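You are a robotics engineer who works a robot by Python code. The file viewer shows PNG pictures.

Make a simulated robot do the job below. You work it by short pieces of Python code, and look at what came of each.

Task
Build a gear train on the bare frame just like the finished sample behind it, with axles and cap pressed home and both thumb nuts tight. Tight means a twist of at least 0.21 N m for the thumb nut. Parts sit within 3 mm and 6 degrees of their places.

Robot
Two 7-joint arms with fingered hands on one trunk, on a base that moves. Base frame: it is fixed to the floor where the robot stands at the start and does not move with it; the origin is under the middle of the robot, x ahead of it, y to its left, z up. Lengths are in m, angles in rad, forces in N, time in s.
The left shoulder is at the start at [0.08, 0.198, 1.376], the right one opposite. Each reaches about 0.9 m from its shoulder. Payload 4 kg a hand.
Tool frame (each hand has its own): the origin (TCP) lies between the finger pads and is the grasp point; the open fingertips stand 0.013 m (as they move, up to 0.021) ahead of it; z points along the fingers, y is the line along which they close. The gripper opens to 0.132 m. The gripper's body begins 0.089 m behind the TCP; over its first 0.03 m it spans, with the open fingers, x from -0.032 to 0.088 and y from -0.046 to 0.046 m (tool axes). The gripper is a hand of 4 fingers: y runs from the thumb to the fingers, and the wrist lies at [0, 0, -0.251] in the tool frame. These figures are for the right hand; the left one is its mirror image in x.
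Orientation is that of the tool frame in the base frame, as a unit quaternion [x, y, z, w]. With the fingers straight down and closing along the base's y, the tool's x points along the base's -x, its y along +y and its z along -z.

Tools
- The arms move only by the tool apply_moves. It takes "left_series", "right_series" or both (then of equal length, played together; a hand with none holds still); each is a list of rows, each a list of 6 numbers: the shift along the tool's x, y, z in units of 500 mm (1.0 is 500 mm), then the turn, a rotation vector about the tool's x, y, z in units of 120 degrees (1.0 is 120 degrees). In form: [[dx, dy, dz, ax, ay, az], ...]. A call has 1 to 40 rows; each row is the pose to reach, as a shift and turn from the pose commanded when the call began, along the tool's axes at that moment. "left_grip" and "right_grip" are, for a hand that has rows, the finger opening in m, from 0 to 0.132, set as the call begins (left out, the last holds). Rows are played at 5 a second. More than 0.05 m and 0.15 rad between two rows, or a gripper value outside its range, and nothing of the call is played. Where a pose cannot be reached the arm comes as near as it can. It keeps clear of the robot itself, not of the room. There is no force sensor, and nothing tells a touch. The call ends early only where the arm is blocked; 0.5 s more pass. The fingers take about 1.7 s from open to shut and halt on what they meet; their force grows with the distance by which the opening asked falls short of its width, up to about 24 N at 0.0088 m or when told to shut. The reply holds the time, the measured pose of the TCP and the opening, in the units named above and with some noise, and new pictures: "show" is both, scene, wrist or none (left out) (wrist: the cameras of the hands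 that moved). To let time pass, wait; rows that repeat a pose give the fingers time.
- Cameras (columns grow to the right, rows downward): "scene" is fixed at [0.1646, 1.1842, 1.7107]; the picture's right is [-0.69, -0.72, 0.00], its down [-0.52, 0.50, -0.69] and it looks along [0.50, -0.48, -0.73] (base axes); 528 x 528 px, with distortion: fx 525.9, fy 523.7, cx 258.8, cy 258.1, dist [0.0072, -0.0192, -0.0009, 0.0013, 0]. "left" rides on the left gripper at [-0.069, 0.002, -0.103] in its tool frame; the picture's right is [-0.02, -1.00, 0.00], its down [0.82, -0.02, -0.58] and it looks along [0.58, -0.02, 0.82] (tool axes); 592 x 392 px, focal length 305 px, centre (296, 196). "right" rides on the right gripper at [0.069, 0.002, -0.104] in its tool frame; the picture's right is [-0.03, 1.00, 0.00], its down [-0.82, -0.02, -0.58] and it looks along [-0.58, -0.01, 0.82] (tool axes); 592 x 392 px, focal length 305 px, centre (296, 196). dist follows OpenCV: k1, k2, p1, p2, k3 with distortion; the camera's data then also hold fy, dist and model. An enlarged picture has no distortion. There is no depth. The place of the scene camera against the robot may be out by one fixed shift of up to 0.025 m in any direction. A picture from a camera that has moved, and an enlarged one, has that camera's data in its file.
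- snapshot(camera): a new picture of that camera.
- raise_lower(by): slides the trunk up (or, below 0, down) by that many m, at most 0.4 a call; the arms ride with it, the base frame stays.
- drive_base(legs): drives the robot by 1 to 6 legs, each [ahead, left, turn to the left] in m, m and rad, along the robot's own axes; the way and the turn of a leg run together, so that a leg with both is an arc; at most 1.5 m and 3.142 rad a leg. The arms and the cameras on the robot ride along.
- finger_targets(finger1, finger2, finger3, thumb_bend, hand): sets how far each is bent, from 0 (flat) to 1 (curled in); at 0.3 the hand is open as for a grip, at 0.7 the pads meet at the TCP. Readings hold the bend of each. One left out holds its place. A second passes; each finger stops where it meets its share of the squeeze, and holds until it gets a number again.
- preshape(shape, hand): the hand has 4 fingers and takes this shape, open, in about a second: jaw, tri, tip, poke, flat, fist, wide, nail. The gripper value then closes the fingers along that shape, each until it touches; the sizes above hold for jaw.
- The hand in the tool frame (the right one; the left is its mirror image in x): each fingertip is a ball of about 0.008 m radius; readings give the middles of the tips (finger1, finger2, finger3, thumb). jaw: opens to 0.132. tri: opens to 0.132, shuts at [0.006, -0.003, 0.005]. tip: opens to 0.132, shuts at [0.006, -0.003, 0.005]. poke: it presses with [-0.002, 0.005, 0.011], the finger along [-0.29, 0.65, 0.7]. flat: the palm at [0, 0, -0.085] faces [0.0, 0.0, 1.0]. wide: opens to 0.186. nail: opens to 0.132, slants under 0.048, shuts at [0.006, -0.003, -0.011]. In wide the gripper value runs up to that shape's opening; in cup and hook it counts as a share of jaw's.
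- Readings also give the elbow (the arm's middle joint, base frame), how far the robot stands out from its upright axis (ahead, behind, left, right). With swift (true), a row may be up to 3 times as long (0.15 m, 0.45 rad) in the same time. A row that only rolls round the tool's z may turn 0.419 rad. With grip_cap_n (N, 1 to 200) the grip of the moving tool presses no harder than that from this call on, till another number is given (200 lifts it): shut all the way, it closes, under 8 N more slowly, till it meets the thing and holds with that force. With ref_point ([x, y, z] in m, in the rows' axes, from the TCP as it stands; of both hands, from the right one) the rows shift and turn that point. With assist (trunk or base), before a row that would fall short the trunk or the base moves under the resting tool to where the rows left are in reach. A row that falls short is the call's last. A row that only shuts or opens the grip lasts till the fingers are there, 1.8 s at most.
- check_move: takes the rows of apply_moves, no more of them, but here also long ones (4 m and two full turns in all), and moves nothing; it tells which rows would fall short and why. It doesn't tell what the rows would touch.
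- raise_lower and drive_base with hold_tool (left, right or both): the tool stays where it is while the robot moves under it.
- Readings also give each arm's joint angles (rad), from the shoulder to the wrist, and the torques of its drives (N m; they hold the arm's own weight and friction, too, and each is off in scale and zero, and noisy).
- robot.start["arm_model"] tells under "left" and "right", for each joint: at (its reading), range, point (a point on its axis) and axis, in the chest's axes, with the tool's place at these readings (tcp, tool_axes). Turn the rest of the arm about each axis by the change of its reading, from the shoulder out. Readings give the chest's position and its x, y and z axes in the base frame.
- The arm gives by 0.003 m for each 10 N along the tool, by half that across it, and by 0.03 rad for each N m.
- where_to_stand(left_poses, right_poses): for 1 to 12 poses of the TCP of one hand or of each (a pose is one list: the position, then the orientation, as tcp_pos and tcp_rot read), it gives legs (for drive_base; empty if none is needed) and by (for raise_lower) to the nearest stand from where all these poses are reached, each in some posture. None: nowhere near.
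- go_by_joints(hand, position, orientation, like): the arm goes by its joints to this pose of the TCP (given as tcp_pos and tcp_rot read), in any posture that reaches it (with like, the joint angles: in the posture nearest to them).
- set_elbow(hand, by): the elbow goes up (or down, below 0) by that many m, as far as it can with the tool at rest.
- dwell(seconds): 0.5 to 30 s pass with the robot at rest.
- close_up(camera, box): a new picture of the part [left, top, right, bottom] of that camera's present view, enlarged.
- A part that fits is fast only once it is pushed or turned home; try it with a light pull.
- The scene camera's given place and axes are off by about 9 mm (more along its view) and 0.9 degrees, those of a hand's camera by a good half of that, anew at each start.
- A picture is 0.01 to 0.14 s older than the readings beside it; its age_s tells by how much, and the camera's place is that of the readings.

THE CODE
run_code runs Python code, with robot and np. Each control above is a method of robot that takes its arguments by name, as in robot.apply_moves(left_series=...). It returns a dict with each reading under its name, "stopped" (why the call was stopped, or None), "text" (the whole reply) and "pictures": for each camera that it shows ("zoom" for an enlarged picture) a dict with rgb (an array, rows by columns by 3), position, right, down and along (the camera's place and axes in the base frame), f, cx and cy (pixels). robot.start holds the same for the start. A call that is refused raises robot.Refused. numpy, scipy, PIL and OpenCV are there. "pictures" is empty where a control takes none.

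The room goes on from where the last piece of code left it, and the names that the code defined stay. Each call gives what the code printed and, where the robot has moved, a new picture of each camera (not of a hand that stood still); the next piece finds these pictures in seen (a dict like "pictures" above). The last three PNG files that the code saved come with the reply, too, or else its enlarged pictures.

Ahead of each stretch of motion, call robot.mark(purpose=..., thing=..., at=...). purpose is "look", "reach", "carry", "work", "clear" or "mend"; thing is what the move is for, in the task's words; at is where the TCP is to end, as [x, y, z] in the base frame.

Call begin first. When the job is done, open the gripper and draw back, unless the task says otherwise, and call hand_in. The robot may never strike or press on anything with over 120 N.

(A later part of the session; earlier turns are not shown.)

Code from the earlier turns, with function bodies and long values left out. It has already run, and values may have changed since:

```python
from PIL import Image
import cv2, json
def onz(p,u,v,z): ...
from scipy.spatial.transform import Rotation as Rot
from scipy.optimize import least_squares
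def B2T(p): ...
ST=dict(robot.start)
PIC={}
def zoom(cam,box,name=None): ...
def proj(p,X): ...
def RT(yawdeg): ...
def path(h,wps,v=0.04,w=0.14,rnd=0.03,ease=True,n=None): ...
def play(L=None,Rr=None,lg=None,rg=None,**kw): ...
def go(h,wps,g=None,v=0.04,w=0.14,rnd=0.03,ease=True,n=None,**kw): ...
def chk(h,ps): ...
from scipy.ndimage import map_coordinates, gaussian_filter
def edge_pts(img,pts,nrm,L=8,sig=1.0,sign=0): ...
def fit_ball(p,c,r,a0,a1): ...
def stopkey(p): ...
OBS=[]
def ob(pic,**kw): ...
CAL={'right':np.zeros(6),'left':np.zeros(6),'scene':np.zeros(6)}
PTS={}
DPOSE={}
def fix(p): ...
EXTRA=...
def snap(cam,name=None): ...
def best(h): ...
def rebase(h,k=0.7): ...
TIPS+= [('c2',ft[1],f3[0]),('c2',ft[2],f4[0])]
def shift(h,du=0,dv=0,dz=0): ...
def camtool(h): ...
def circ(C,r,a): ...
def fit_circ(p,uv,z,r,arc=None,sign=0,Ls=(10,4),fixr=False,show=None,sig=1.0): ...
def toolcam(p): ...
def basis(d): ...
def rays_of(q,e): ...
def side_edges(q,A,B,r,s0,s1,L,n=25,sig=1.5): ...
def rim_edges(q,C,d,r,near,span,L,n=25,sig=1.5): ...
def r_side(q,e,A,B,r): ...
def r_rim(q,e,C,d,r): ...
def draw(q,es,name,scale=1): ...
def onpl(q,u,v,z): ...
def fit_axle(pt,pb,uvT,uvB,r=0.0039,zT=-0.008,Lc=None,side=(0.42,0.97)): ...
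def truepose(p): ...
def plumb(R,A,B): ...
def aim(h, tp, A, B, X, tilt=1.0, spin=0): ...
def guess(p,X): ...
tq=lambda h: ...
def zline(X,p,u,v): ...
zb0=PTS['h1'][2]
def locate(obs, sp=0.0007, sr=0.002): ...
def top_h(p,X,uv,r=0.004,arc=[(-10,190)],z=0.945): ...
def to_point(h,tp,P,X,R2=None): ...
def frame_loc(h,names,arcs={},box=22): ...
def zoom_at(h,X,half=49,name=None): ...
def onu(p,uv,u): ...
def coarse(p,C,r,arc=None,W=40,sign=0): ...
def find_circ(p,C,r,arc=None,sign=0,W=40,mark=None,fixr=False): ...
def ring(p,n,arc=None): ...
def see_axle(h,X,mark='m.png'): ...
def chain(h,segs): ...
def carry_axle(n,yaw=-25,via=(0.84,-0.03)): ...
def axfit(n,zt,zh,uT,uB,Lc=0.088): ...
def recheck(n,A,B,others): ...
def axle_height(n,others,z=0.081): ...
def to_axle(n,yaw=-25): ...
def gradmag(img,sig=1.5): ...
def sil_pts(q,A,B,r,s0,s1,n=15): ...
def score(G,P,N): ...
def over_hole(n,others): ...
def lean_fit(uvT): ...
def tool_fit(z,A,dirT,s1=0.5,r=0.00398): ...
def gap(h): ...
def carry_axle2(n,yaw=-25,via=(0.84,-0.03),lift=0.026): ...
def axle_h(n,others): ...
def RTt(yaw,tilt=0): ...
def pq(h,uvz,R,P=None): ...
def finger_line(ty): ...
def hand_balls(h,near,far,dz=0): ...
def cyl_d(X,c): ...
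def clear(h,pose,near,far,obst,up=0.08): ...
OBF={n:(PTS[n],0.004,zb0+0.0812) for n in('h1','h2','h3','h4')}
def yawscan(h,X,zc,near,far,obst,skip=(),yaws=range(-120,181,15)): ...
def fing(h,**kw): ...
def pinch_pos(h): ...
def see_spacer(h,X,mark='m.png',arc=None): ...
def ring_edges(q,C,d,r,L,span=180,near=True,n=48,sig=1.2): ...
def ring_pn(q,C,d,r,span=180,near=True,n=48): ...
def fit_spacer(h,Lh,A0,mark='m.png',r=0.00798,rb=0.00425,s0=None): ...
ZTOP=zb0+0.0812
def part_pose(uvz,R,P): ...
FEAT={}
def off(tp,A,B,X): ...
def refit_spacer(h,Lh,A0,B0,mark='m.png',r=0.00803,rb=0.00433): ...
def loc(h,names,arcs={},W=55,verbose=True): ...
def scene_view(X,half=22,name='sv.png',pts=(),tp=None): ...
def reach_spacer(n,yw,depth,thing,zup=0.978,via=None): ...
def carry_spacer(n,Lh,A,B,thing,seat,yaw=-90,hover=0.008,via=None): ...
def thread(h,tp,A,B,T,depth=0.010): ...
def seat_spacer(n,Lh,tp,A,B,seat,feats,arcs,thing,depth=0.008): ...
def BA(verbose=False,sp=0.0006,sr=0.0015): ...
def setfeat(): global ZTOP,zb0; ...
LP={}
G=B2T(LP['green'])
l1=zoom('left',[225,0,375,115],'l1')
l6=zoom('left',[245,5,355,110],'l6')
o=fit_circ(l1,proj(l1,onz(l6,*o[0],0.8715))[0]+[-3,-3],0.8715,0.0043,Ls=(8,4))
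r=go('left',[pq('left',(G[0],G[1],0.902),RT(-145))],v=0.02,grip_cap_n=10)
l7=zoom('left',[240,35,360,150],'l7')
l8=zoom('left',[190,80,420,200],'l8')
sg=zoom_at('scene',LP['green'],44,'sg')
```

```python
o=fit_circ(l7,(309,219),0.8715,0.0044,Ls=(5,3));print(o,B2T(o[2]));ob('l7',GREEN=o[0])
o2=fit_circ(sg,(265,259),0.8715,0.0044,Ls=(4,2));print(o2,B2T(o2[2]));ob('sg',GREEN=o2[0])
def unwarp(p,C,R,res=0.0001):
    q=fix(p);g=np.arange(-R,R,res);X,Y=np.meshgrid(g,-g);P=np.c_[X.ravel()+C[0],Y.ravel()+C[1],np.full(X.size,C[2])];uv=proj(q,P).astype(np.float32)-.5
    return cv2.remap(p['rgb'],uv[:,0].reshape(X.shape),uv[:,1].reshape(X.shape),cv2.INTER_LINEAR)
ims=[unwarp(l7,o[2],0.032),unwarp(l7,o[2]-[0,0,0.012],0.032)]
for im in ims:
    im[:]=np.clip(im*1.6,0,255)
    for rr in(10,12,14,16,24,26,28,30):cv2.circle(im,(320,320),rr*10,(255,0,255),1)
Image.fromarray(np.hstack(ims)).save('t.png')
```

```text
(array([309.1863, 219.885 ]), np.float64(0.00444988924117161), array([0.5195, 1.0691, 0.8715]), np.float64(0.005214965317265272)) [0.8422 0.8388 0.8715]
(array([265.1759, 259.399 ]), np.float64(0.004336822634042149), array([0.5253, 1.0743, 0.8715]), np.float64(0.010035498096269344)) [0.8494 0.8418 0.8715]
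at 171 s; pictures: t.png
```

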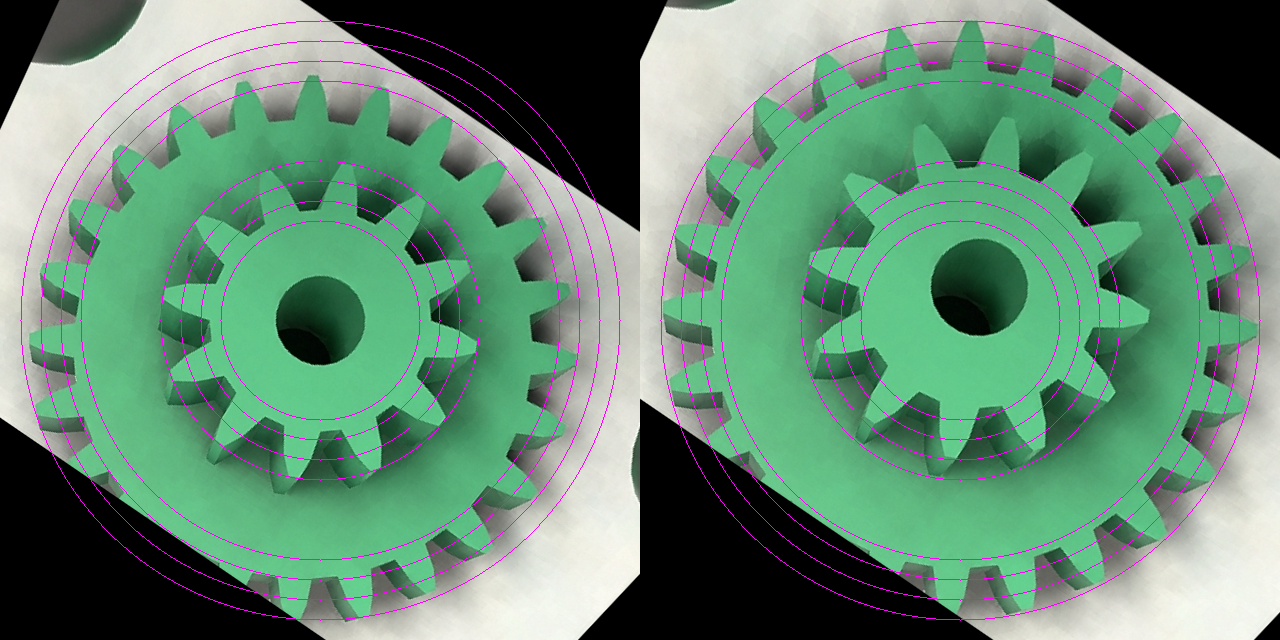

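```python
GSH={12:dict(r0=0.0110,r1=0.0135,r2=0.01565,w0=0.00152,w1=0.00132,w2=0.00045),24:dict(r0=0.02455,r1=0.0270,r2=0.02925,w0=0.00152,w1=0.0013,w2=0.00045)}
def outline(N):
    s=GSH[N];P=[];Nn=[]
    for k in range(N):
        a=2*np.pi*k/N;Rk=np.array([[np.cos(a),-np.sin(a)],[np.sin(a),np.cos(a)]])
        for sg_ in(1,-1):
            for p0,p1,ts in(((s['r0'],s['w0']),(s['r1'],s['w1']),(0.4,0.8)),((s['r1'],s['w1']),(s['r2'],s['w2']),(0.3,0.7))):
                p0,p1=np.array(p0),np.array(p1);t=p1-p0;n=np.array([-t[1],t[0]]);n/=np.linalg.norm(n)
                for u in ts:P.append(Rk@((p0+u*t)*[1,sg_]));Nn.append(Rk@(n*[1,sg_]))
        P.append(Rk@[s['r2'],0]);Nn.append(Rk@[1,0]);b=a+np.pi/N;P.append(s['r0']*np.array([np.cos(b),np.sin(b)]));Nn.append(np.array([np.cos(b),np.sin(b)]))
    return np.array(P),np.array(Nn)
def gear_model(parts):
    P=[];N=[]
    for kind,z,ph in parts:
        if kind in(12,24):
            p,n=outline(kind);Rk=np.array([[np.cos(ph),-np.sin(ph)],[np.sin(ph),np.cos(ph)]]);p=p@Rk.T;n=n@Rk.T
        else:
            a=np.linspace(0,2*np.pi,60,endpoint=False);n=np.c_[np.cos(a),np.sin(a)];p=kind*n
        P.append(np.c_[p,np.full(len(p),z)]);N.append(np.c_[n,np.zeros(len(p))])
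    return np.vstack(P),np.vstack(N)
def place_model(q,P,N,C,R,s=1):
    X=C+s*P@R.T;uv=proj(q,X);T=np.c_[-N[:,1],N[:,0],0*N[:,0]];t=proj(q,X+1e-4*T@R.T)-uv;t/=np.linalg.norm(t,axis=1)[:,None];return uv,np.c_[t[:,1],-t[:,0]]
def inside(uv,q,m=6): return (uv[:,0]>m)&(uv[:,1]>m)&(uv[:,0]<q['rgb'].shape[1]-m)&(uv[:,1]<q['rgb'].shape[0]-m)
def fit_model(q,P,N,C,R,free='xyp',Ls=(5,3,2),mark=None,mask=None,zprior=None):
    # free: x y z, a b (tilt), p (phase), s (scale)
    s=1.0;idx='xyzabps';sel=[idx.index(c) for c in free];sc=np.array([1e-3]*3+[0.02]*3+[0.02])
    def un(x):
        f=np.zeros(7);f[sel]=x;return C+f[:3],Rot.from_rotvec([f[3],f[4],0]).as_matrix()@R@Rot.from_euler('z',f[5]).as_matrix(),s+f[6]
    for L in Ls:
        uv,n=place_model(q,P,N,C,R,s);m=inside(uv,q)
        if mask is not None: m&=mask(q,uv)
        e,st=edge_pts(q['rgb'],uv[m],n[m],L,sig=0.9);k=st>max(1.5,0.3*np.median(st));e=e[k];Pm=P[m][k];nn=n[m][k]
        def f(x):
            C2,R2,s2=un(x);return ((proj(q,C2+s2*Pm@R2.T)-e)*nn).sum(1)/0.6
        so=least_squares(f,np.zeros(len(sel)),x_scale=sc[sel],loss='cauchy');C,R,s=un(so.x)
    if mark: draw(q,[e[np.abs(so.fun)<2.5]],mark)
    return C,R,s,(round(float(np.median(np.abs(so.fun)))*0.6,2),int((np.abs(so.fun)<2).sum()),len(P))
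def phase_scan(q,parts,C,R,G=None,span=np.pi/6,step=0.01):
    G=G or gradmag(q['rgb'],1.2);P,N=gear_model(parts);out=[]
    for ph in np.arange(0,span,step):
        uv,n=place_model(q,P,N,C,R@Rot.from_euler('z',ph).as_matrix());m=inside(uv,q);out.append((score(G,uv[m],n[m]),ph))
    return max(out)[1]
I3=np.eye(3);Rz=lambda a:Rot.from_euler('z',a).as_matrix()
res_={}
for nm,p,C in(('l7',l7,o[2]),('l6',l6,onz(fix(l6),299.4,223.2,0.8715)),('sg',sg,o2[2])):
    q=fix(p);p1=phase_scan(q,[(12,0,0)],C,I3);p2=phase_scan(q,[(24,-0.012,0)],C,I3,span=np.pi/12,step=0.004)
    a=fit_model(q,*gear_model([(12,0,0),(0.00434,0,0)]),C,Rz(p1),'xyps');b=fit_model(q,*gear_model([(24,0,0)]),C-[0,0,0.012],Rz(p2),'xyps',mark='m%s.png'%nm)
    ang=lambda R:np.degrees(np.arctan2(R[1,0],R[0,0]))
    print(nm,B2T(a[0]),round(ang(a[1]),2),a[2:],'|',B2T(b[0]),round(ang(b[1]),2),b[2:]);res_[nm]=(a,b)
```

```text
l7 [0.8422 0.8388 0.8715] 20.32 (np.float64(1.02577192926445), (0.25, 146, 180)) | [0.8423 0.839  0.8595] 12.82 (np.float64(1.0268049055814965), (0.73, 143, 240))
l6 [0.843  0.839  0.8715] 20.39 (np.float64(1.0263986078903322), (0.27, 175, 180)) | [0.843  0.8391 0.8595] 12.89 (np.float64(1.0288741038430151), (0.51, 191, 240))
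sg [0.8494 0.8418 0.8715] 20.21 (np.float64(0.9986046452571647), (0.24, 124, 180)) | [0.8496 0.8416 0.8595] 12.97 (np.float64(0.9993356298323046), (0.4, 148, 240))
at 171 s; pictures: ml7.png, ml6.png, msg.png
```

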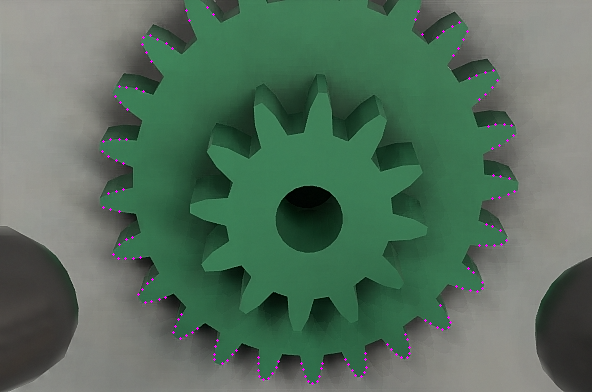

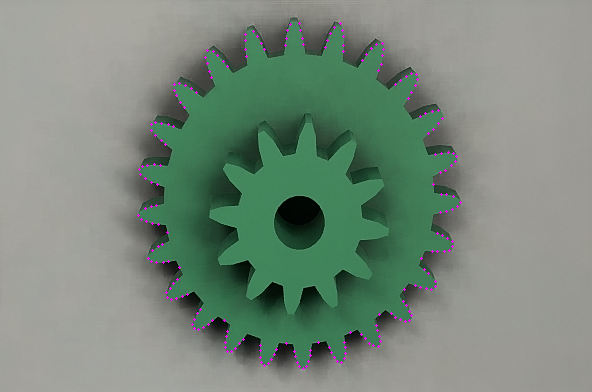

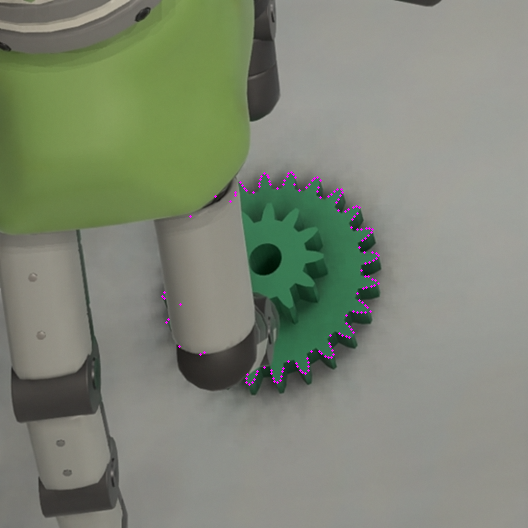

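```python
def gear_obs(pic,name,a,b):
    q=fix(PIC[pic])
    for k in range(4):
        th=k*np.pi/2;X=b[0]+b[2]*b[1]@np.array([0.027*np.cos(th),0.027*np.sin(th),0]);OBS.append((pic,name+str(k),proj(q,X)[0]))
        PTS.setdefault(name+str(k),X.copy())
def gear_con(name):
    def f(P):
        W=np.array([P[name+str(k)] for k in range(4)]);c=P[name]-[0,0,0.012];d=W[0]-c;e=np.array([-d[1],d[0],0])
        return np.r_[(W[:,2]-c[2]),np.linalg.norm(d)-0.027,(W[1]-c-e)[:2],(W[2]-c+d)[:2],(W[3]-c+e)[:2]]/0.00004
    return f
gear_obs('sg','GREEN',*res_['sg']);gear_obs('l6','GREEN',*res_['l6']);gear_obs('l7','GREEN',*res_['l7']);PTS['GREEN']=o2[2].copy()
EXTRA.append(gear_con('GREEN'));EXTRA.append(lambda P:(P['GREEN'][2]-P['RED'][2])/0.0003);EXTRA.append(lambda P:(P['GREEN'][2]-0.8715)/0.0008)
fa=fit_ball(l8,(65,152),54,-80,45);fb=fit_ball(l8,(520,168),55,130,265);print(fa,fb)
ft=np.array(ST['left_fingertips']);TIPS+=[('l8',ft[0],fa[0]),('l8',ft[3],fb[0])]
BA(True);print(B2T(PTS['GREEN']));tp=truepose(l7);print(tp[1].T@(PTS['GREEN']-tp[0]))
```

```text
(array([ 57.751 , 160.4049]), np.float64(60.33732629070719), np.float64(0.6531550179346076)) (array([523.2018, 176.7   ]), np.float64(59.328398250049176), np.float64(0.5926625073884388))
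right [ 5.5  1.9  1.5 -4.8  1.5 -1.5] +- [0.1 0.1 0.1 1.1 1.1 1.3]
left [ 4.6  1.2 -0.9 -0.9 -0.2 -0.1] +- [1.2 1.2 1.4 7.6 7.  5.7]
scene [  4.5   4.   -6.  -14.3  -4.8 -14. ] +- [2.3 1.8 2.4 2.  2.1 1.6]
bad [('l6', 'GREEN', array([ 0.5, -4. ])), ('l1', 'GREEN', array([-4.2, 11.7])), ('l7', 'GREEN', array([ 0.3, -3.8])), ('l6', 'GREEN0', array([ 2.8, -6.8])), ('l6', 'GREEN1', array([-2.4, -6.8])), ('l6', 'GREEN2', array([-3.1, -0.9])), ('l6', 'GREEN3', array([ 3.2, -0.9])), ('l7', 'GREEN0', array([ 3.3, -7.7])), ('l7', 'GREEN1', array([-3.7, -8. ])), ('l7', 'GREEN2', array([-5.4, -0.1])), ('l7', 'GREEN3', array([3.8, 0.2]))]
tips [[-0.3, 1.1], [0.1, 1.0], [0.8, -1.7], [-1.2, -2.1], [0.3, 0.1], [-0.9, 0.5], [0.8, -1.1], [-1.6, 0.0], [1.9, 1.2], [-6.2, -0.8]]
[0.8488 0.8413 0.8713]
[-0.0198 -0.0014  0.0354]
at 171 s; pictures: none, as the robot has not moved
```

```python
CAL['left']=np.array([0.006,0.002,0.004,0,0,0.]);BA(True);print(B2T(PTS['GREEN']));tp=truepose(l7);print(tp[1].T@(PTS['GREEN']-tp[0]))
for p in(l1,l6,l7):print((DPOSE[stopkey(p)]*1000).round(1))
print(l7['f'],l6['f'],l8['f'],l8['age_s'])
```

```text
right [ 5.4  1.9  1.5 -4.9  1.6 -2. ] +- [0.1 0.1 0.1 1.1 1.1 1.2]
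left [ 7.7  1.9  4.9  1.6 -0.8 -5.2] +- [0.7 0.8 0.8 5.3 5.8 4.9]
scene [  4.1   2.8  -7.3 -13.7  -5.6 -14.2] +- [2.2 1.7 2.2 1.9 2.  1.5]
bad []
tips [[-0.3, 1.1], [0.1, 1.0], [0.8, -1.7], [-1.2, -2.1], [0.4, 0.1], [-0.8, 0.5], [0.8, -1.1], [-1.6, -0.0], [0.2, 0.3], [-0.2, -0.9]]
[0.849  0.8406 0.8712]
[-0.0182 -0.0003  0.0356]
[ 0.7  0.4  0.1  0.2 -0.4  0. ]
[-0.6 -0.1 -0.6 -0.1  0.4 -0.1]
[ 0.2  0.1  0.6 -0.2  0.   0.1]
1040.3 1139.4 785.6 0.044
at 171 s; pictures: none, as the robot has not moved
```

```python
GEARP=[(12,0,0),(0.00434,0,0),(24,-0.012,-np.radians(7.5))];GM=gear_model(GEARP)
def ang(R): return np.arctan2(R[1,0],R[0,0])
def wrap(a,per): return (a+per/2)%per-per/2
def fingermask(h):
    def m(q,uv):
        im=gaussian_filter(q['rgb'].astype(float),(1,1,0));c=im.max(2)-im.min(2);sat=cv2.dilate((c>22).astype(np.uint8),np.ones((5,5),np.uint8))
        X=np.clip(uv[:,0].astype(int),0,im.shape[1]-1);Y=np.clip(uv[:,1].astype(int),0,im.shape[0]-1);return sat[Y,X]>0
    return m
def see_gear(h,X,ph=None,half=95,mark='m.png',free='xyzp',W=45,model=None,R0=None):
    z=zoom_at(h,X-[0,0,0.006],half=half);q=fix(z);uv=coarse(z,X,0.00434,None,W);C=onz(q,*uv,X[2]);P,N=model or GM
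    if R0 is None:
        if ph is None: ph=phase_scan(q,GEARP,C,I3,step=0.006)
        R0=Rz(ph)
    C,R,s,e=fit_model(q,P,N,C,R0,free,Ls=(6,3,2),mark=mark,mask=fingermask(h));tp=truepose(z)
    print('gear',B2T(C),'phase',np.degrees(ang(R)).round(1),'tilt',np.degrees(B2T(R[:,2])[:2]).round(1),e,'in tool',tp[1].T@(C-tp[0]))
    return tp,C,R
def nest_spin(tp,R):
    y=tp[1][:,1];return wrap(ang(R)+np.pi/12-np.arctan2(y[1],y[0]),np.pi/6)
tp,C,Rg=see_gear('left',PTS['GREEN']);sp=nest_spin(tp,Rg);print(np.degrees(sp))
GG=np.array([-0.018,0.0002,0.0023]);yw=-145+np.degrees(sp)
r=go('left',[to_point('left',tp,GG,C,RT(yw))],v=0.012,w=0.06)
tp,C,Rg=see_gear('left',C,ang(Rg),half=110);print(np.degrees(nest_spin(tp,Rg)),ST['left_fingertips'])
```

```text
gear [0.8492 0.8408 0.87  ] phase 20.6 tilt [0. 0.] (0.53, 278, 420) in tool [-0.0179 -0.0003  0.0369]
11.330126723225598
left T [0.8622 0.8553 0.8717] err mm [ 0.6  0.5 -0.8] rot [-0.002  0.001 -0.004] w 0.0489 bend [0.55, 0.3, 0.3, 0.54] q [0.651, 0.944, -0.082, 0.646, 0.572, -1.82, -0.841]
gear [0.8484 0.8406 0.8708] phase 20.5 tilt [0. 0.] (0.69, 250, 420) in tool [-0.0188  0.0005  0.0018]
0.21529522327981612 [[-0.0174, 0.033, 0.0051], [0.0184, 0.0744, 0.0057], [0.0186, -0.0738, 0.0048], [-0.0182, -0.0314, 0.0036]]
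at 172 s; pictures: scene, left, m.png
```

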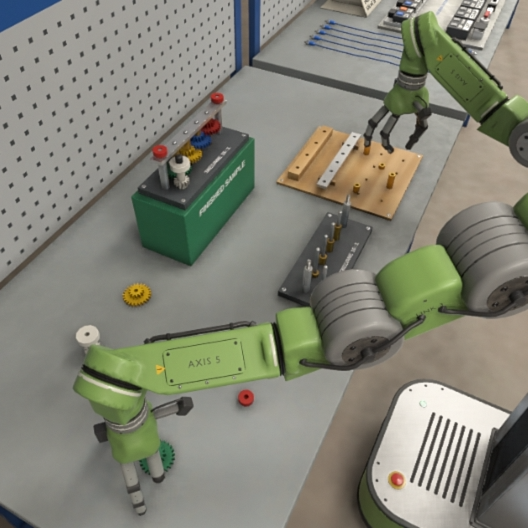

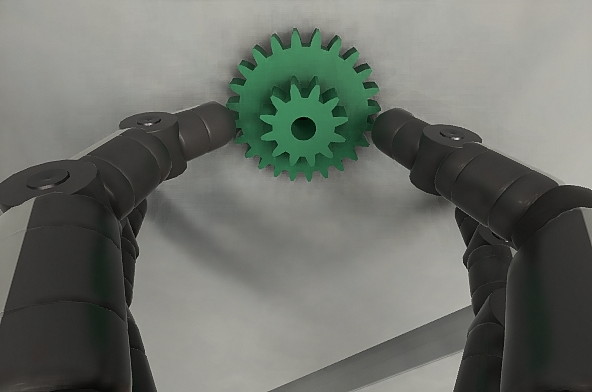

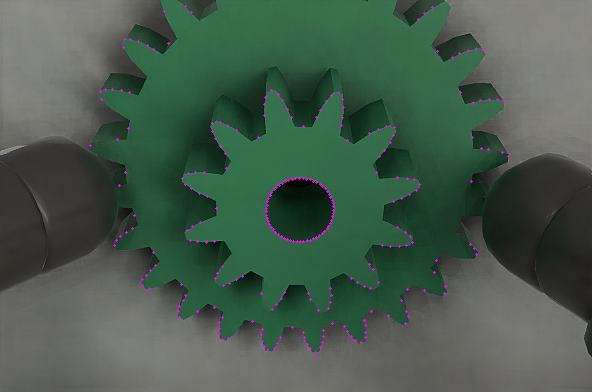

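```python
r=go('left',[to_point('left',tp,np.array([-0.0182,0.0004,0.003]),C)],n=1)
r=fing('left',finger1=0.665,thumb_bend=0.638);print(gap('left'),r['left_joint torques'])
def held_gear(h,Ct,Rt,mark='m.png',half=125,model=None,free='xyzabp',W=30,rb=0.00434):
    q0=toolcam(snap(h));c=proj(q0,Ct+[0,0,0.006])[0];z=zoom(h,[c[0]-half,c[1]-half*392/592,c[0]+half,c[1]+half*392/592]);q=toolcam(z);G=gradmag(z['rgb'],1.2)
    P,N=model or GM;uv,n=place_model(q,*gear_model([(rb,0,0)]),Ct,Rt)
    _,du,dv=max((score(G,uv+[a,b],n),a,b) for a in range(-W,W+1,1) for b in range(-W,W+1,1));C=onpl(q,*(proj(q,Ct)[0]+[du,dv]),Ct[2])
    def sc(ph):
        uv,n=place_model(q,P,N,C,Rt@Rz(ph));m=inside(uv,q);return score(G,uv[m],n[m])
    _,ph=max((sc(p),p) for p in np.arange(-0.13,0.13,0.006))
    C,R,s,e=fit_model(q,P,N,C,Rt@Rz(ph),free,Ls=(6,4,3,2),mark=mark,mask=fingermask(h) if model is None else None)
    print('held at',C,'tilt',np.degrees(-R[:2,2]).round(1),'phase',np.degrees(ang(R)).round(1),e);return C,R
Cg,Rt=held_gear('left',np.array([-0.0182,0.0004,0.003]),tp[1].T@Rg)
```

```text
left T [0.8623 0.8534 0.8726] err mm [ 1.  -0.9 -1.1] rot [-0.003 -0.002 -0.004] w 0.0489 bend [0.55, 0.3, 0.3, 0.54] q [0.651, 0.935, -0.077, 0.656, 0.578, -1.829, -0.836]
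left tips [[-0.0178, 0.0267, 0.006], [0.0184, 0.0744, 0.0057], [0.0186, -0.0738, 0.0048], [-0.0179, -0.016, 0.0046]] [0.59, 0.3, 0.3, 0.64] 174.1
0.0427 [-0.43, 18.66, 11.9, 5.68, -0.15, 0.27, -0.08]
held at [-0.0182  0.0044  0.0035] tilt [ 0.9 -0.3] phase 45.2 (0.49, 258, 420)
at 174 s; pictures: scene, left, m.png
```

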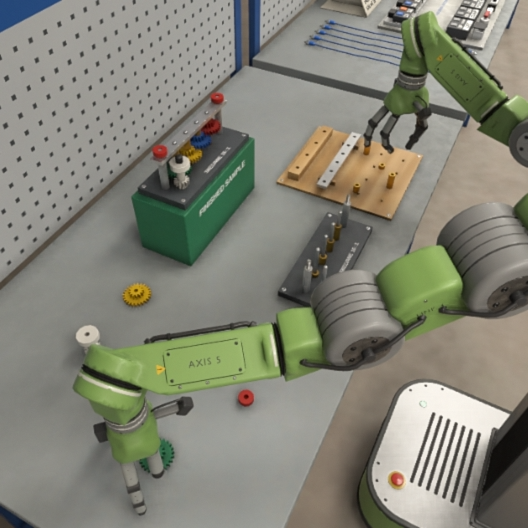

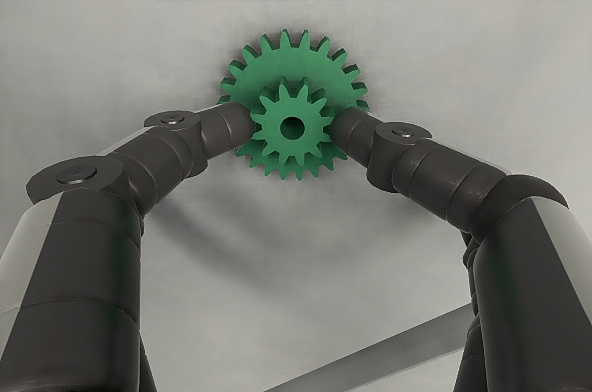

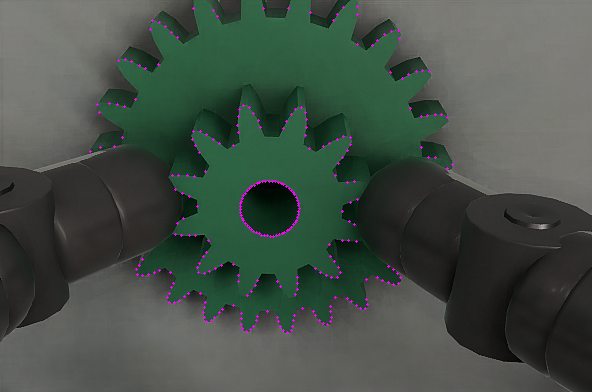

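```python
H=B2T(PTS['h1'])
robot.mark(purpose='carry',thing='green gear onto first axle',at=part_pose((H[0],H[1],zb0+0.03),RT(-90),Cg)[0].tolist())
r=go('left',[shift('left',0,0,0.014)],v=0.005,ease=False);print(r['left_fingertips'],gap('left'))
Cg,Rt=held_gear('left',Cg,Rt)
```

```text
left T [0.861  0.8544 0.8867] err mm [-0.4  0.1 -1. ] rot [-0.002  0.001 -0.004] w 0.0272 bend [0.61, 0.3, 0.3, 0.63] q [0.651, 0.901, -0.033, 0.709, 0.618, -1.913, -0.796]
[[-0.0181, 0.0218, 0.0065], [0.0184, 0.0744, 0.0057], [0.0186, -0.0738, 0.0048], [-0.0175, -0.0202, 0.0051]] 0.042
held at [-0.0184  0.0007  0.0174] tilt [ 0.7 -0.3] phase 45.0 (0.49, 260, 420)
at 175 s; pictures: scene, left, m.png
```

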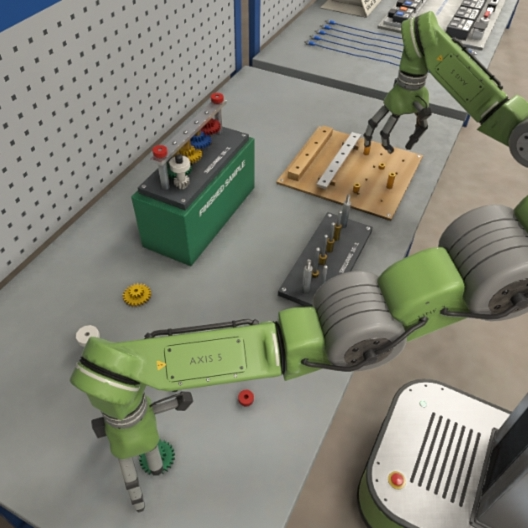

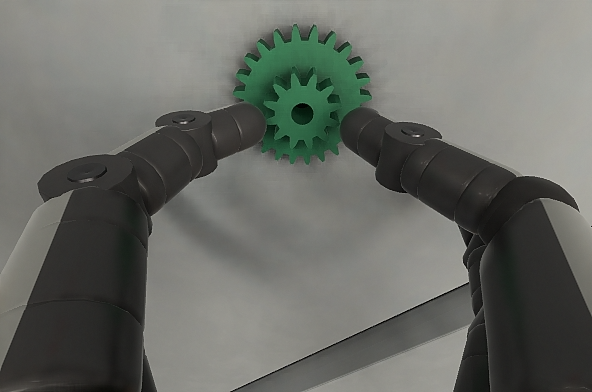

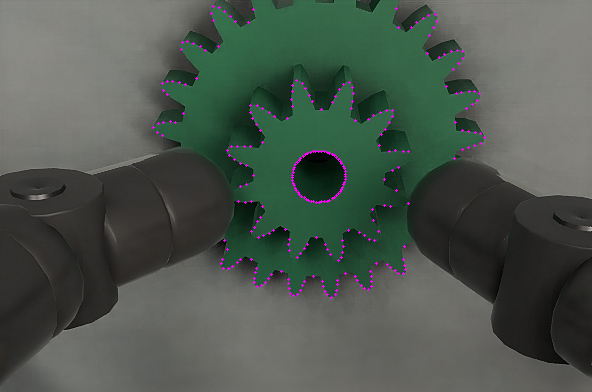

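```python
robot.mark(purpose='mend',thing='green gear',at=shift('left',0,0,-0.014)[0].tolist())
r=fing('left',finger1=0.585,thumb_bend=0.585)
tp=best('left')
r=go('left',[to_point('left',tp,np.array([-0.0182,0.0004,0.0028]),tp[0]+tp[1]@Cg)],v=0.007,ease=False);print(r['left_fingertips'])
Cg,Rt=held_gear('left',np.array([-0.0182,0.0004,0.003]),Rt)
r=fing('left',finger1=0.68,thumb_bend=0.655);print(gap('left'),r['left_joint torques'])
Cg,Rt=held_gear('left',Cg,Rt)
```

```text
left tips [[-0.0176, 0.0273, 0.0052], [0.0184, 0.0744, 0.0057], [0.0186, -0.0738, 0.0048], [-0.0184, -0.0278, 0.0055]] [0.58, 0.3, 0.3, 0.58] 176.0
left T [0.8614 0.854  0.8718] err mm [-0.   0.1 -1.3] rot [-0.003 -0.002 -0.004] w 0.04 bend [0.58, 0.3, 0.3, 0.58] q [0.651, 0.923, -0.066, 0.665, 0.583, -1.84, -0.831]
[[-0.0176, 0.0273, 0.0052], [0.0184, 0.0744, 0.0057], [0.0186, -0.0738, 0.0048], [-0.0184, -0.0278, 0.0055]]
held at [-0.0173  0.0012  0.0027] tilt [ 0.9 -0.3] phase 45.1 (0.5, 286, 420)
left tips [[-0.0183, 0.0262, 0.0081], [0.0184, 0.0744, 0.0057], [0.0186, -0.0738, 0.0048], [-0.0182, -0.0152, 0.0053]] [0.58, 0.3, 0.3, 0.66] 178.1
0.0414 [-1.04, 17.85, 10.21, 4.66, -0.03, 0.22, -0.08]
held at [-0.0177  0.0042  0.0037] tilt [ 1.2 -3.1] phase 44.7 (0.49, 263, 420)
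at 178 s; pictures: scene, left, m.png
```

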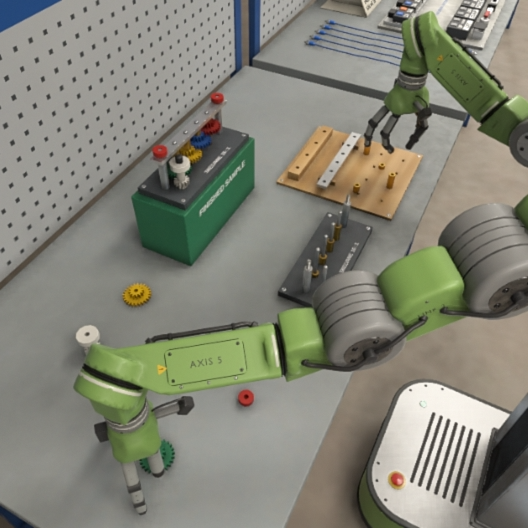

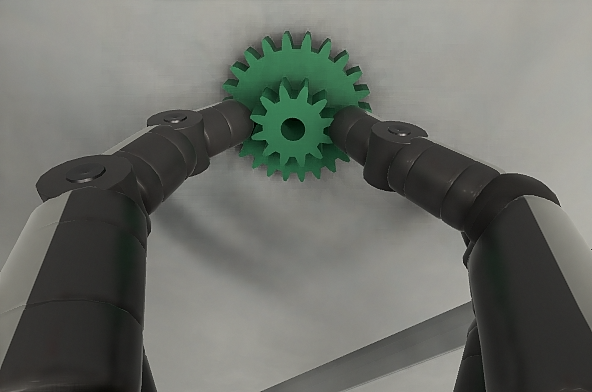

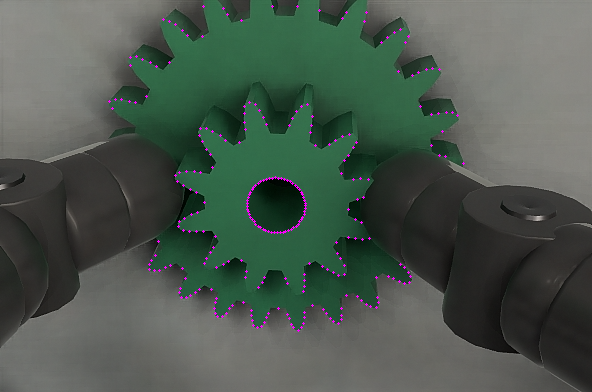

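```python
robot.mark(purpose='carry',thing='green gear onto first axle',at=part_pose((H[0],H[1],zb0+0.03),RT(-90),Cg)[0].tolist())
r=go('left',[shift('left',0,0,0.012)],v=0.003,ease=False);print(r['left_fingertips'],gap('left'))
Cg,Rt=held_gear('left',Cg,Rt)
```

```text
left T [0.8612 0.8549 0.8847] err mm [-0.2  1.  -0.4] rot [-0.002  0.001 -0.004] w 0.026 bend [0.58, 0.3, 0.3, 0.65] q [0.651, 0.897, -0.033, 0.705, 0.614, -1.904, -0.799]
[[-0.0181, 0.0258, 0.0089], [0.0184, 0.0744, 0.0057], [0.0186, -0.0738, 0.0048], [-0.0182, -0.0152, 0.0053]] 0.041
held at [-0.0181  0.0045  0.0049] tilt [ 0.2 -6.7] phase 44.8 (0.48, 260, 420)
at 180 s; pictures: scene, left, m.png
```

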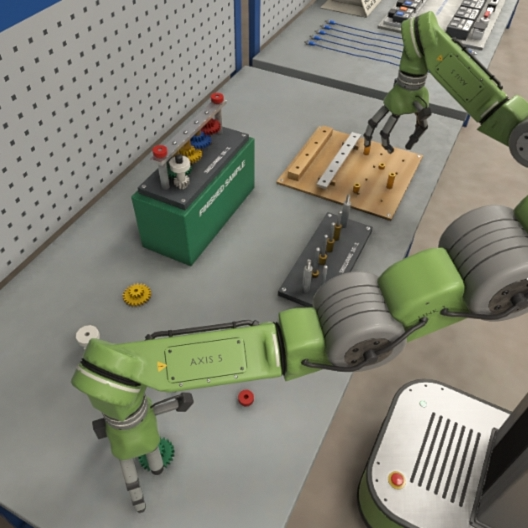

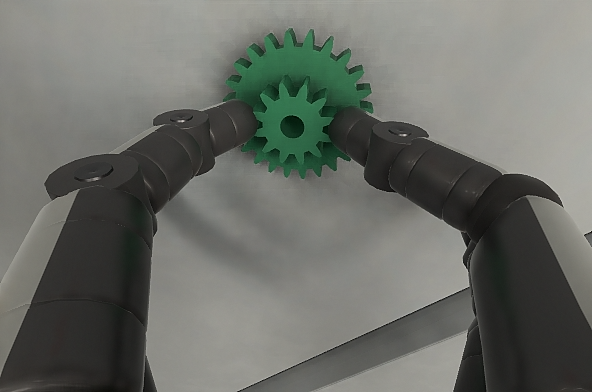

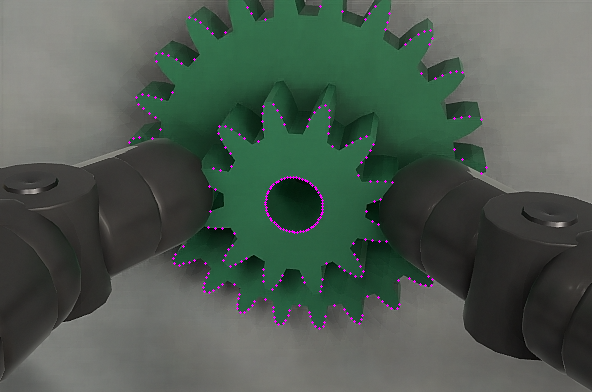

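```python
def gearAB(C,R,L=0.02): return C,C-L*R[:,2]
def level(R,A,B): return plumb(R,A,B)@R
A,B=gearAB(Cg,Rt);rebase('left',0.7);Rp=level(RT(-90),A,B)
ps=path('left',[shift('left',0,0,0.06),part_pose((0.80,0.60,0.98),level(RT(-110),A,B),B),part_pose((H[0],H[1]+0.015,0.978),Rp,B),part_pose((H[0],H[1],ZTOP+0.010),Rp,B)],v=0.035,rnd=0.025)
chk('left',ps+[part_pose((H[0],H[1],zb0+0.01),Rp,B)]);print(len(ps))
def handclear(h,pose,near,far,skip=()): return clear(h,pose,near,far,{k:v for k,v in OBF.items() if k not in skip})
print(handclear('left',part_pose((H[0],H[1],zb0+0.01),Rp,B),0.032,0.074,['h1','sp1']))
r=play(L=ps);print(r['left_fingertips'])
Cg,Rt=held_gear('left',Cg,Rt);A,B=gearAB(Cg,Rt)
```

```text
every row is in reach
left fingertips at the last pose, as now bent (base frame): [[0.634, 0.613, 0.894], [0.666, 0.663, 0.904], [0.528, 0.614, 0.886], [0.595, 0.6, 0.893]]
18
(np.float64(16.3), 'pin')
left T [0.7716 0.3873 0.9808] err mm [-0.7 -2.  -2.4] rot [0.002 0.004 0.004] w 0.0254 bend [0.57, 0.3, 0.3, 0.66] q [-0.304, -0.433, 1.302, 1.171, 0.942, -2.498, 1.278]
[[-0.0183, 0.0266, 0.0087], [0.0184, 0.0744, 0.0057], [0.0186, -0.0738, 0.0048], [-0.0182, -0.0129, 0.0044]]
held at [-0.0181  0.007   0.0054] tilt [  0.3 -10.1] phase 44.7 (0.48, 235, 420)
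at 184 s; pictures: scene, left, m.png
```

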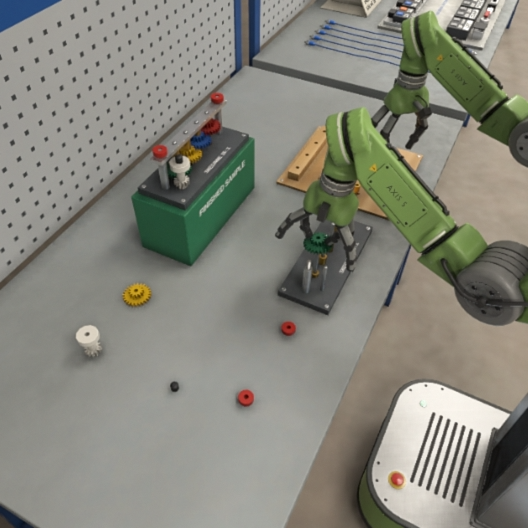

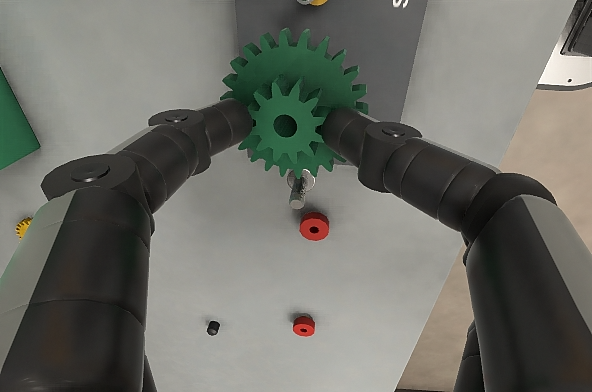

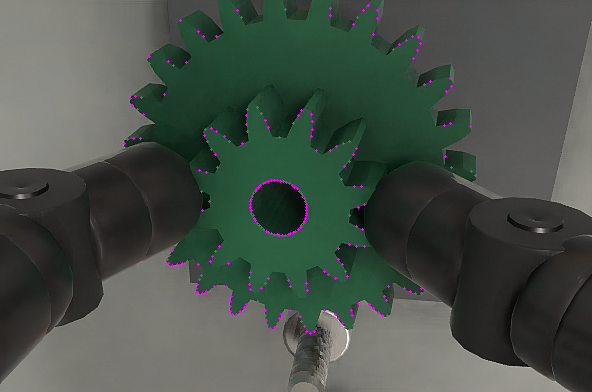

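```python
m1=zoom('left',[248,160,346,226],'m1');m2=zoom('left',[255,0,353,66],'m2')
tp=best('left');T1=PTS['h1']+[0,0,0.0812];off(tp,A,B,T1)
z=scene_view(T1+[0,0,0.01],half=26,pts=[(T1,0.0025),(tp[0]+tp[1]@A,0.00434)])
```

```text
B-X [ 1.1 -2.8  7.4] A-X [ 2.4 -2.9 27.4]
at 184 s; pictures: sv.png
```

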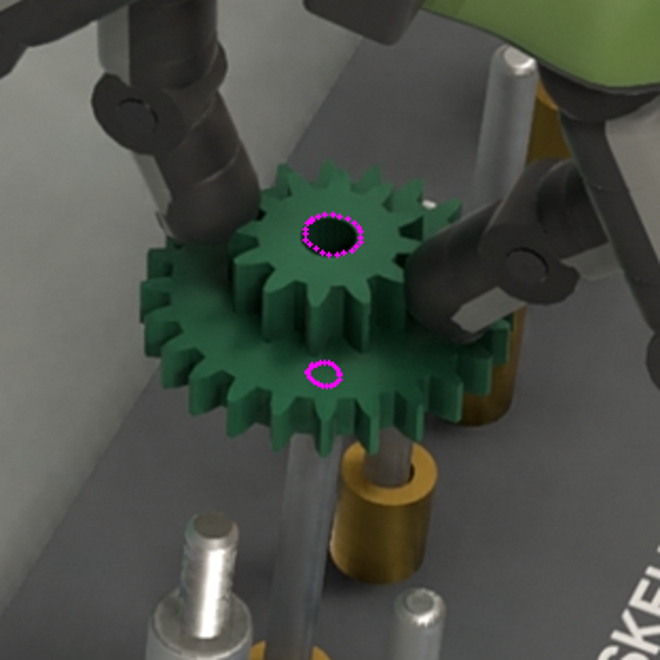

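```python
m3=zoom('left',[265,195,363,261],'m3');m4=zoom('left',[195,290,335,360],'m4')
Image.fromarray(np.vstack([np.hstack([m1['rgb'],m2['rgb']]),np.hstack([m3['rgb'],m4['rgb']])])).save('t.png')
sn1=zoom_at('scene',LP['nut1'],44,'sn1');sn2=zoom('scene',[165,350,260,445],'sn2')
Image.fromarray(np.hstack([sn1['rgb'],sn2['rgb']])).save('t2.png')
```

```text
at 184 s; pictures: t.png, t2.png
```

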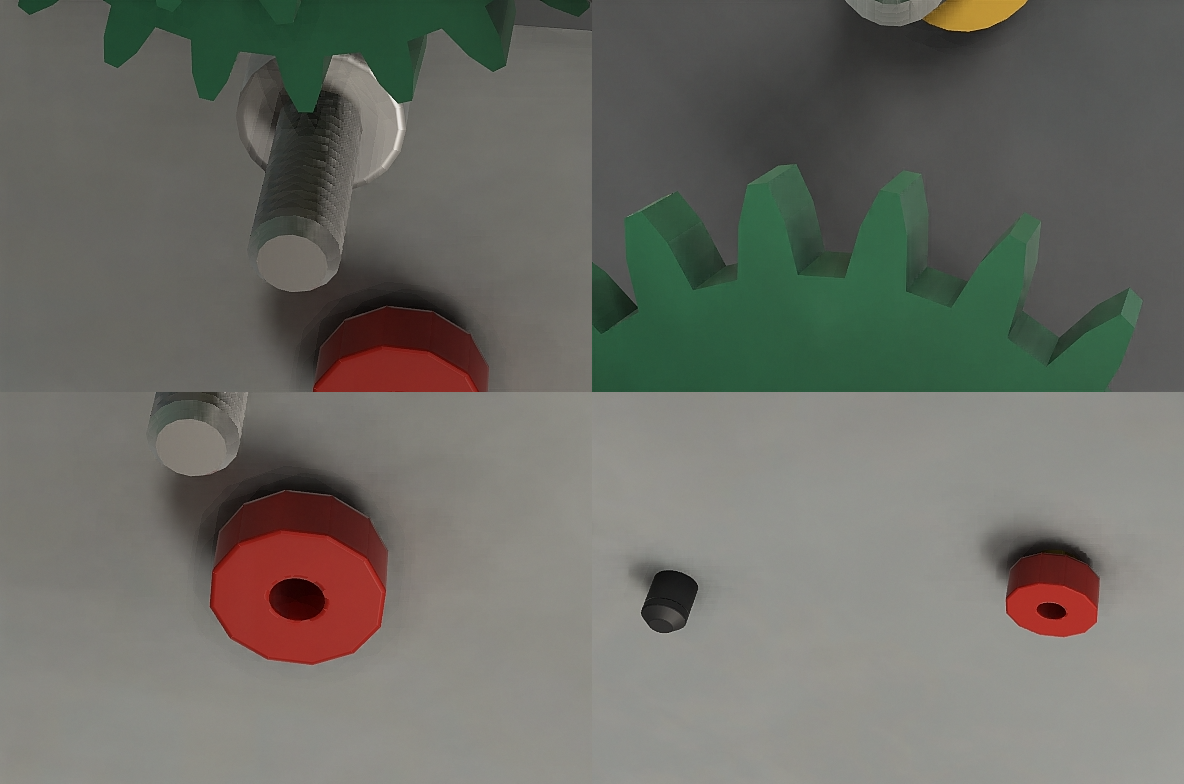

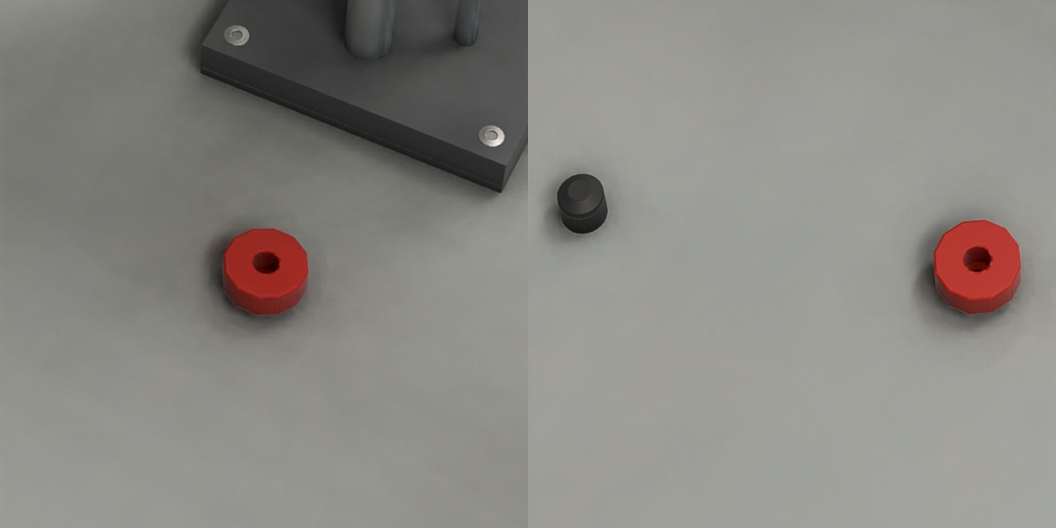

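```python
ob('m1',studL=(294.5,263));ob('m3',NUT1=(298,207));ob('m4',NUT2=(459,219),CAP=(71,233));ob('sn1',NUT1=(266,263));ob('sn2',NUT2=(449,259),CAP=(51,190))
o=fit_circ(m2,(301,-35),FEAT['top2'][0][2],0.004,[(35,145)],Ls=(14,6,3),fixr=True);print(o);ob('m2',Ftop2=o[0])
EXTRA.append(lambda P:(P['NUT1'][2]-P['NUT2'][2])/0.0002)
BA();setfeat()
for n in('NUT1','NUT2','CAP','h1','studL','GREEN'):print(n,B2T(PTS[n]))
tp=truepose(m1);print((DPOSE[stopkey(m1)]*1000).round(1));T1=PTS['h1']+[0,0,0.0812]
Cg,Rt=held_gear('left',Cg,Rt);A,B=gearAB(Cg,Rt);off(tp,A,B,T1)
def scene_gear(tp,Cg,Rt,T,mark='sg.png',model=None):
    C=tp[0]+tp[1]@Cg;R=tp[1]@Rt;z=zoom_at('scene',C,44);q=fix(z);P,N=model or GM
    C2,R2,s,e=fit_model(q,P,N,C,R,'xy',Ls=(5,3,2),mark=mark,mask=fingermask('x') if model is None else None);print('scene says shift mm',((B2T(C2)-B2T(C))*1000).round(1),e)
scene_gear(tp,Cg,Rt,T1)
```

```text
(array([302.2636, -51.3761]), 0.004, array([0.6268, 0.5652, 0.9474]), np.float64(0.009698779608938862))
right [ 5.4  1.9  1.6 -4.9  1.5 -1.7] +- [0.1 0.1 0.1 1.  1.1 1.2]
left [ 7.7  1.3  5.3 -2.5 -5.5 -3.8] +- [0.5 0.6 0.6 3.2 3.4 3.4]
scene [  5.    3.9  -7.  -13.8  -4.5 -14. ] +- [2.1 1.6 2.1 1.9 2.  1.5]
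bad []
NUT1 [0.7686 0.5156 0.8662]
NUT2 [0.7712 0.6834 0.8662]
CAP [0.8951 0.7216 0.8657]
h1 [0.7774 0.371  0.8675]
studL [0.7769 0.4177 0.9588]
GREEN [0.8495 0.8409 0.8711]
[-0.3  1.7  0.2  0.5 -0.1 -0.2]
held at [-0.0177  0.0069  0.0056] tilt [ 0.6 -9.9] phase 44.9 (0.49, 239, 420)
B-X [ 1.7 -1.2  8. ] A-X [ 2.9 -1.4 28. ]
scene says shift mm [-0.2 -0.2  0. ] (0.5, 230, 420)
at 184 s; pictures: m.png, sg.png
```

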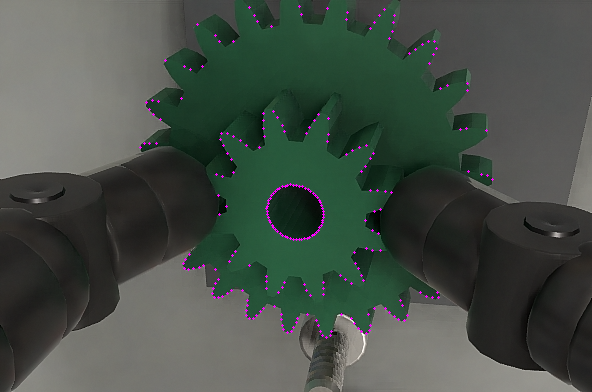

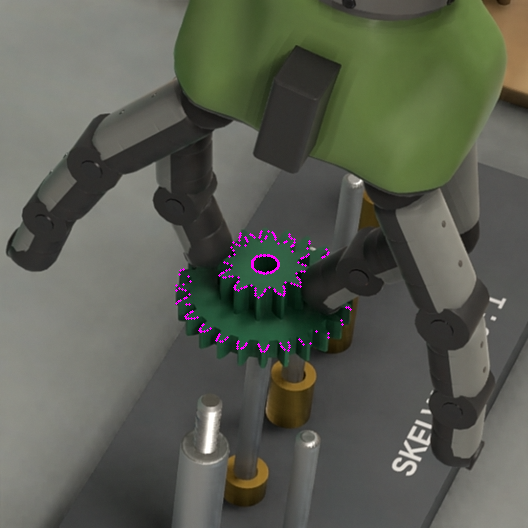

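```python
FEAT['studLt']=(PTS['studL'].copy(),0.003,0);FEAT['studRt']=(PTS['studR'].copy(),0.003,0);FEAT['nut1']=(PTS['NUT1'].copy(),0.0043,0)
r=go('left',[aim('left',tp,A,B,T1+[0,0,0.003])],v=0.004,w=0.04,ease=False);print(r['left_fingertips'])
Cg,Rt=held_gear('left',Cg,Rt);A,B=gearAB(Cg,Rt)
tp=loc('left',['studLt','nut1']);off(tp,A,B,T1);scene_gear(tp,Cg,Rt,T1)
```

```text
left T [0.7677 0.3902 0.9753] err mm [-1.4 -0.5 -2.2] rot [0.004 0.001 0.004] w 0.0254 bend [0.57, 0.3, 0.3, 0.66] q [-0.305, -0.478, 1.241, 1.29, 0.869, -2.407, 1.211]
[[-0.0183, 0.0266, 0.0087], [0.0184, 0.0744, 0.0057], [0.0186, -0.0738, 0.0048], [-0.0182, -0.0129, 0.0044]]
held at [-0.0178  0.0069  0.0055] tilt [ 0.7 -9.9] phase 44.9 (0.47, 228, 420)
studLt r 3.02 res 0.038 
nut1 r 4.35 res 0.009 
(array([-0.5,  1.5,  0.8, -0.7, -0.5, -0.1]), array([ 0. ,  0.3, -0. , -0.3]))
B-X [-0.1 -0.2  3.8] A-X [-0.1 -0.1 23.8]
scene says shift mm [ 0.1 -0.   0. ] (0.5, 221, 420)
at 185 s; pictures: scene, left, m.png, loc.png, sg.png
```

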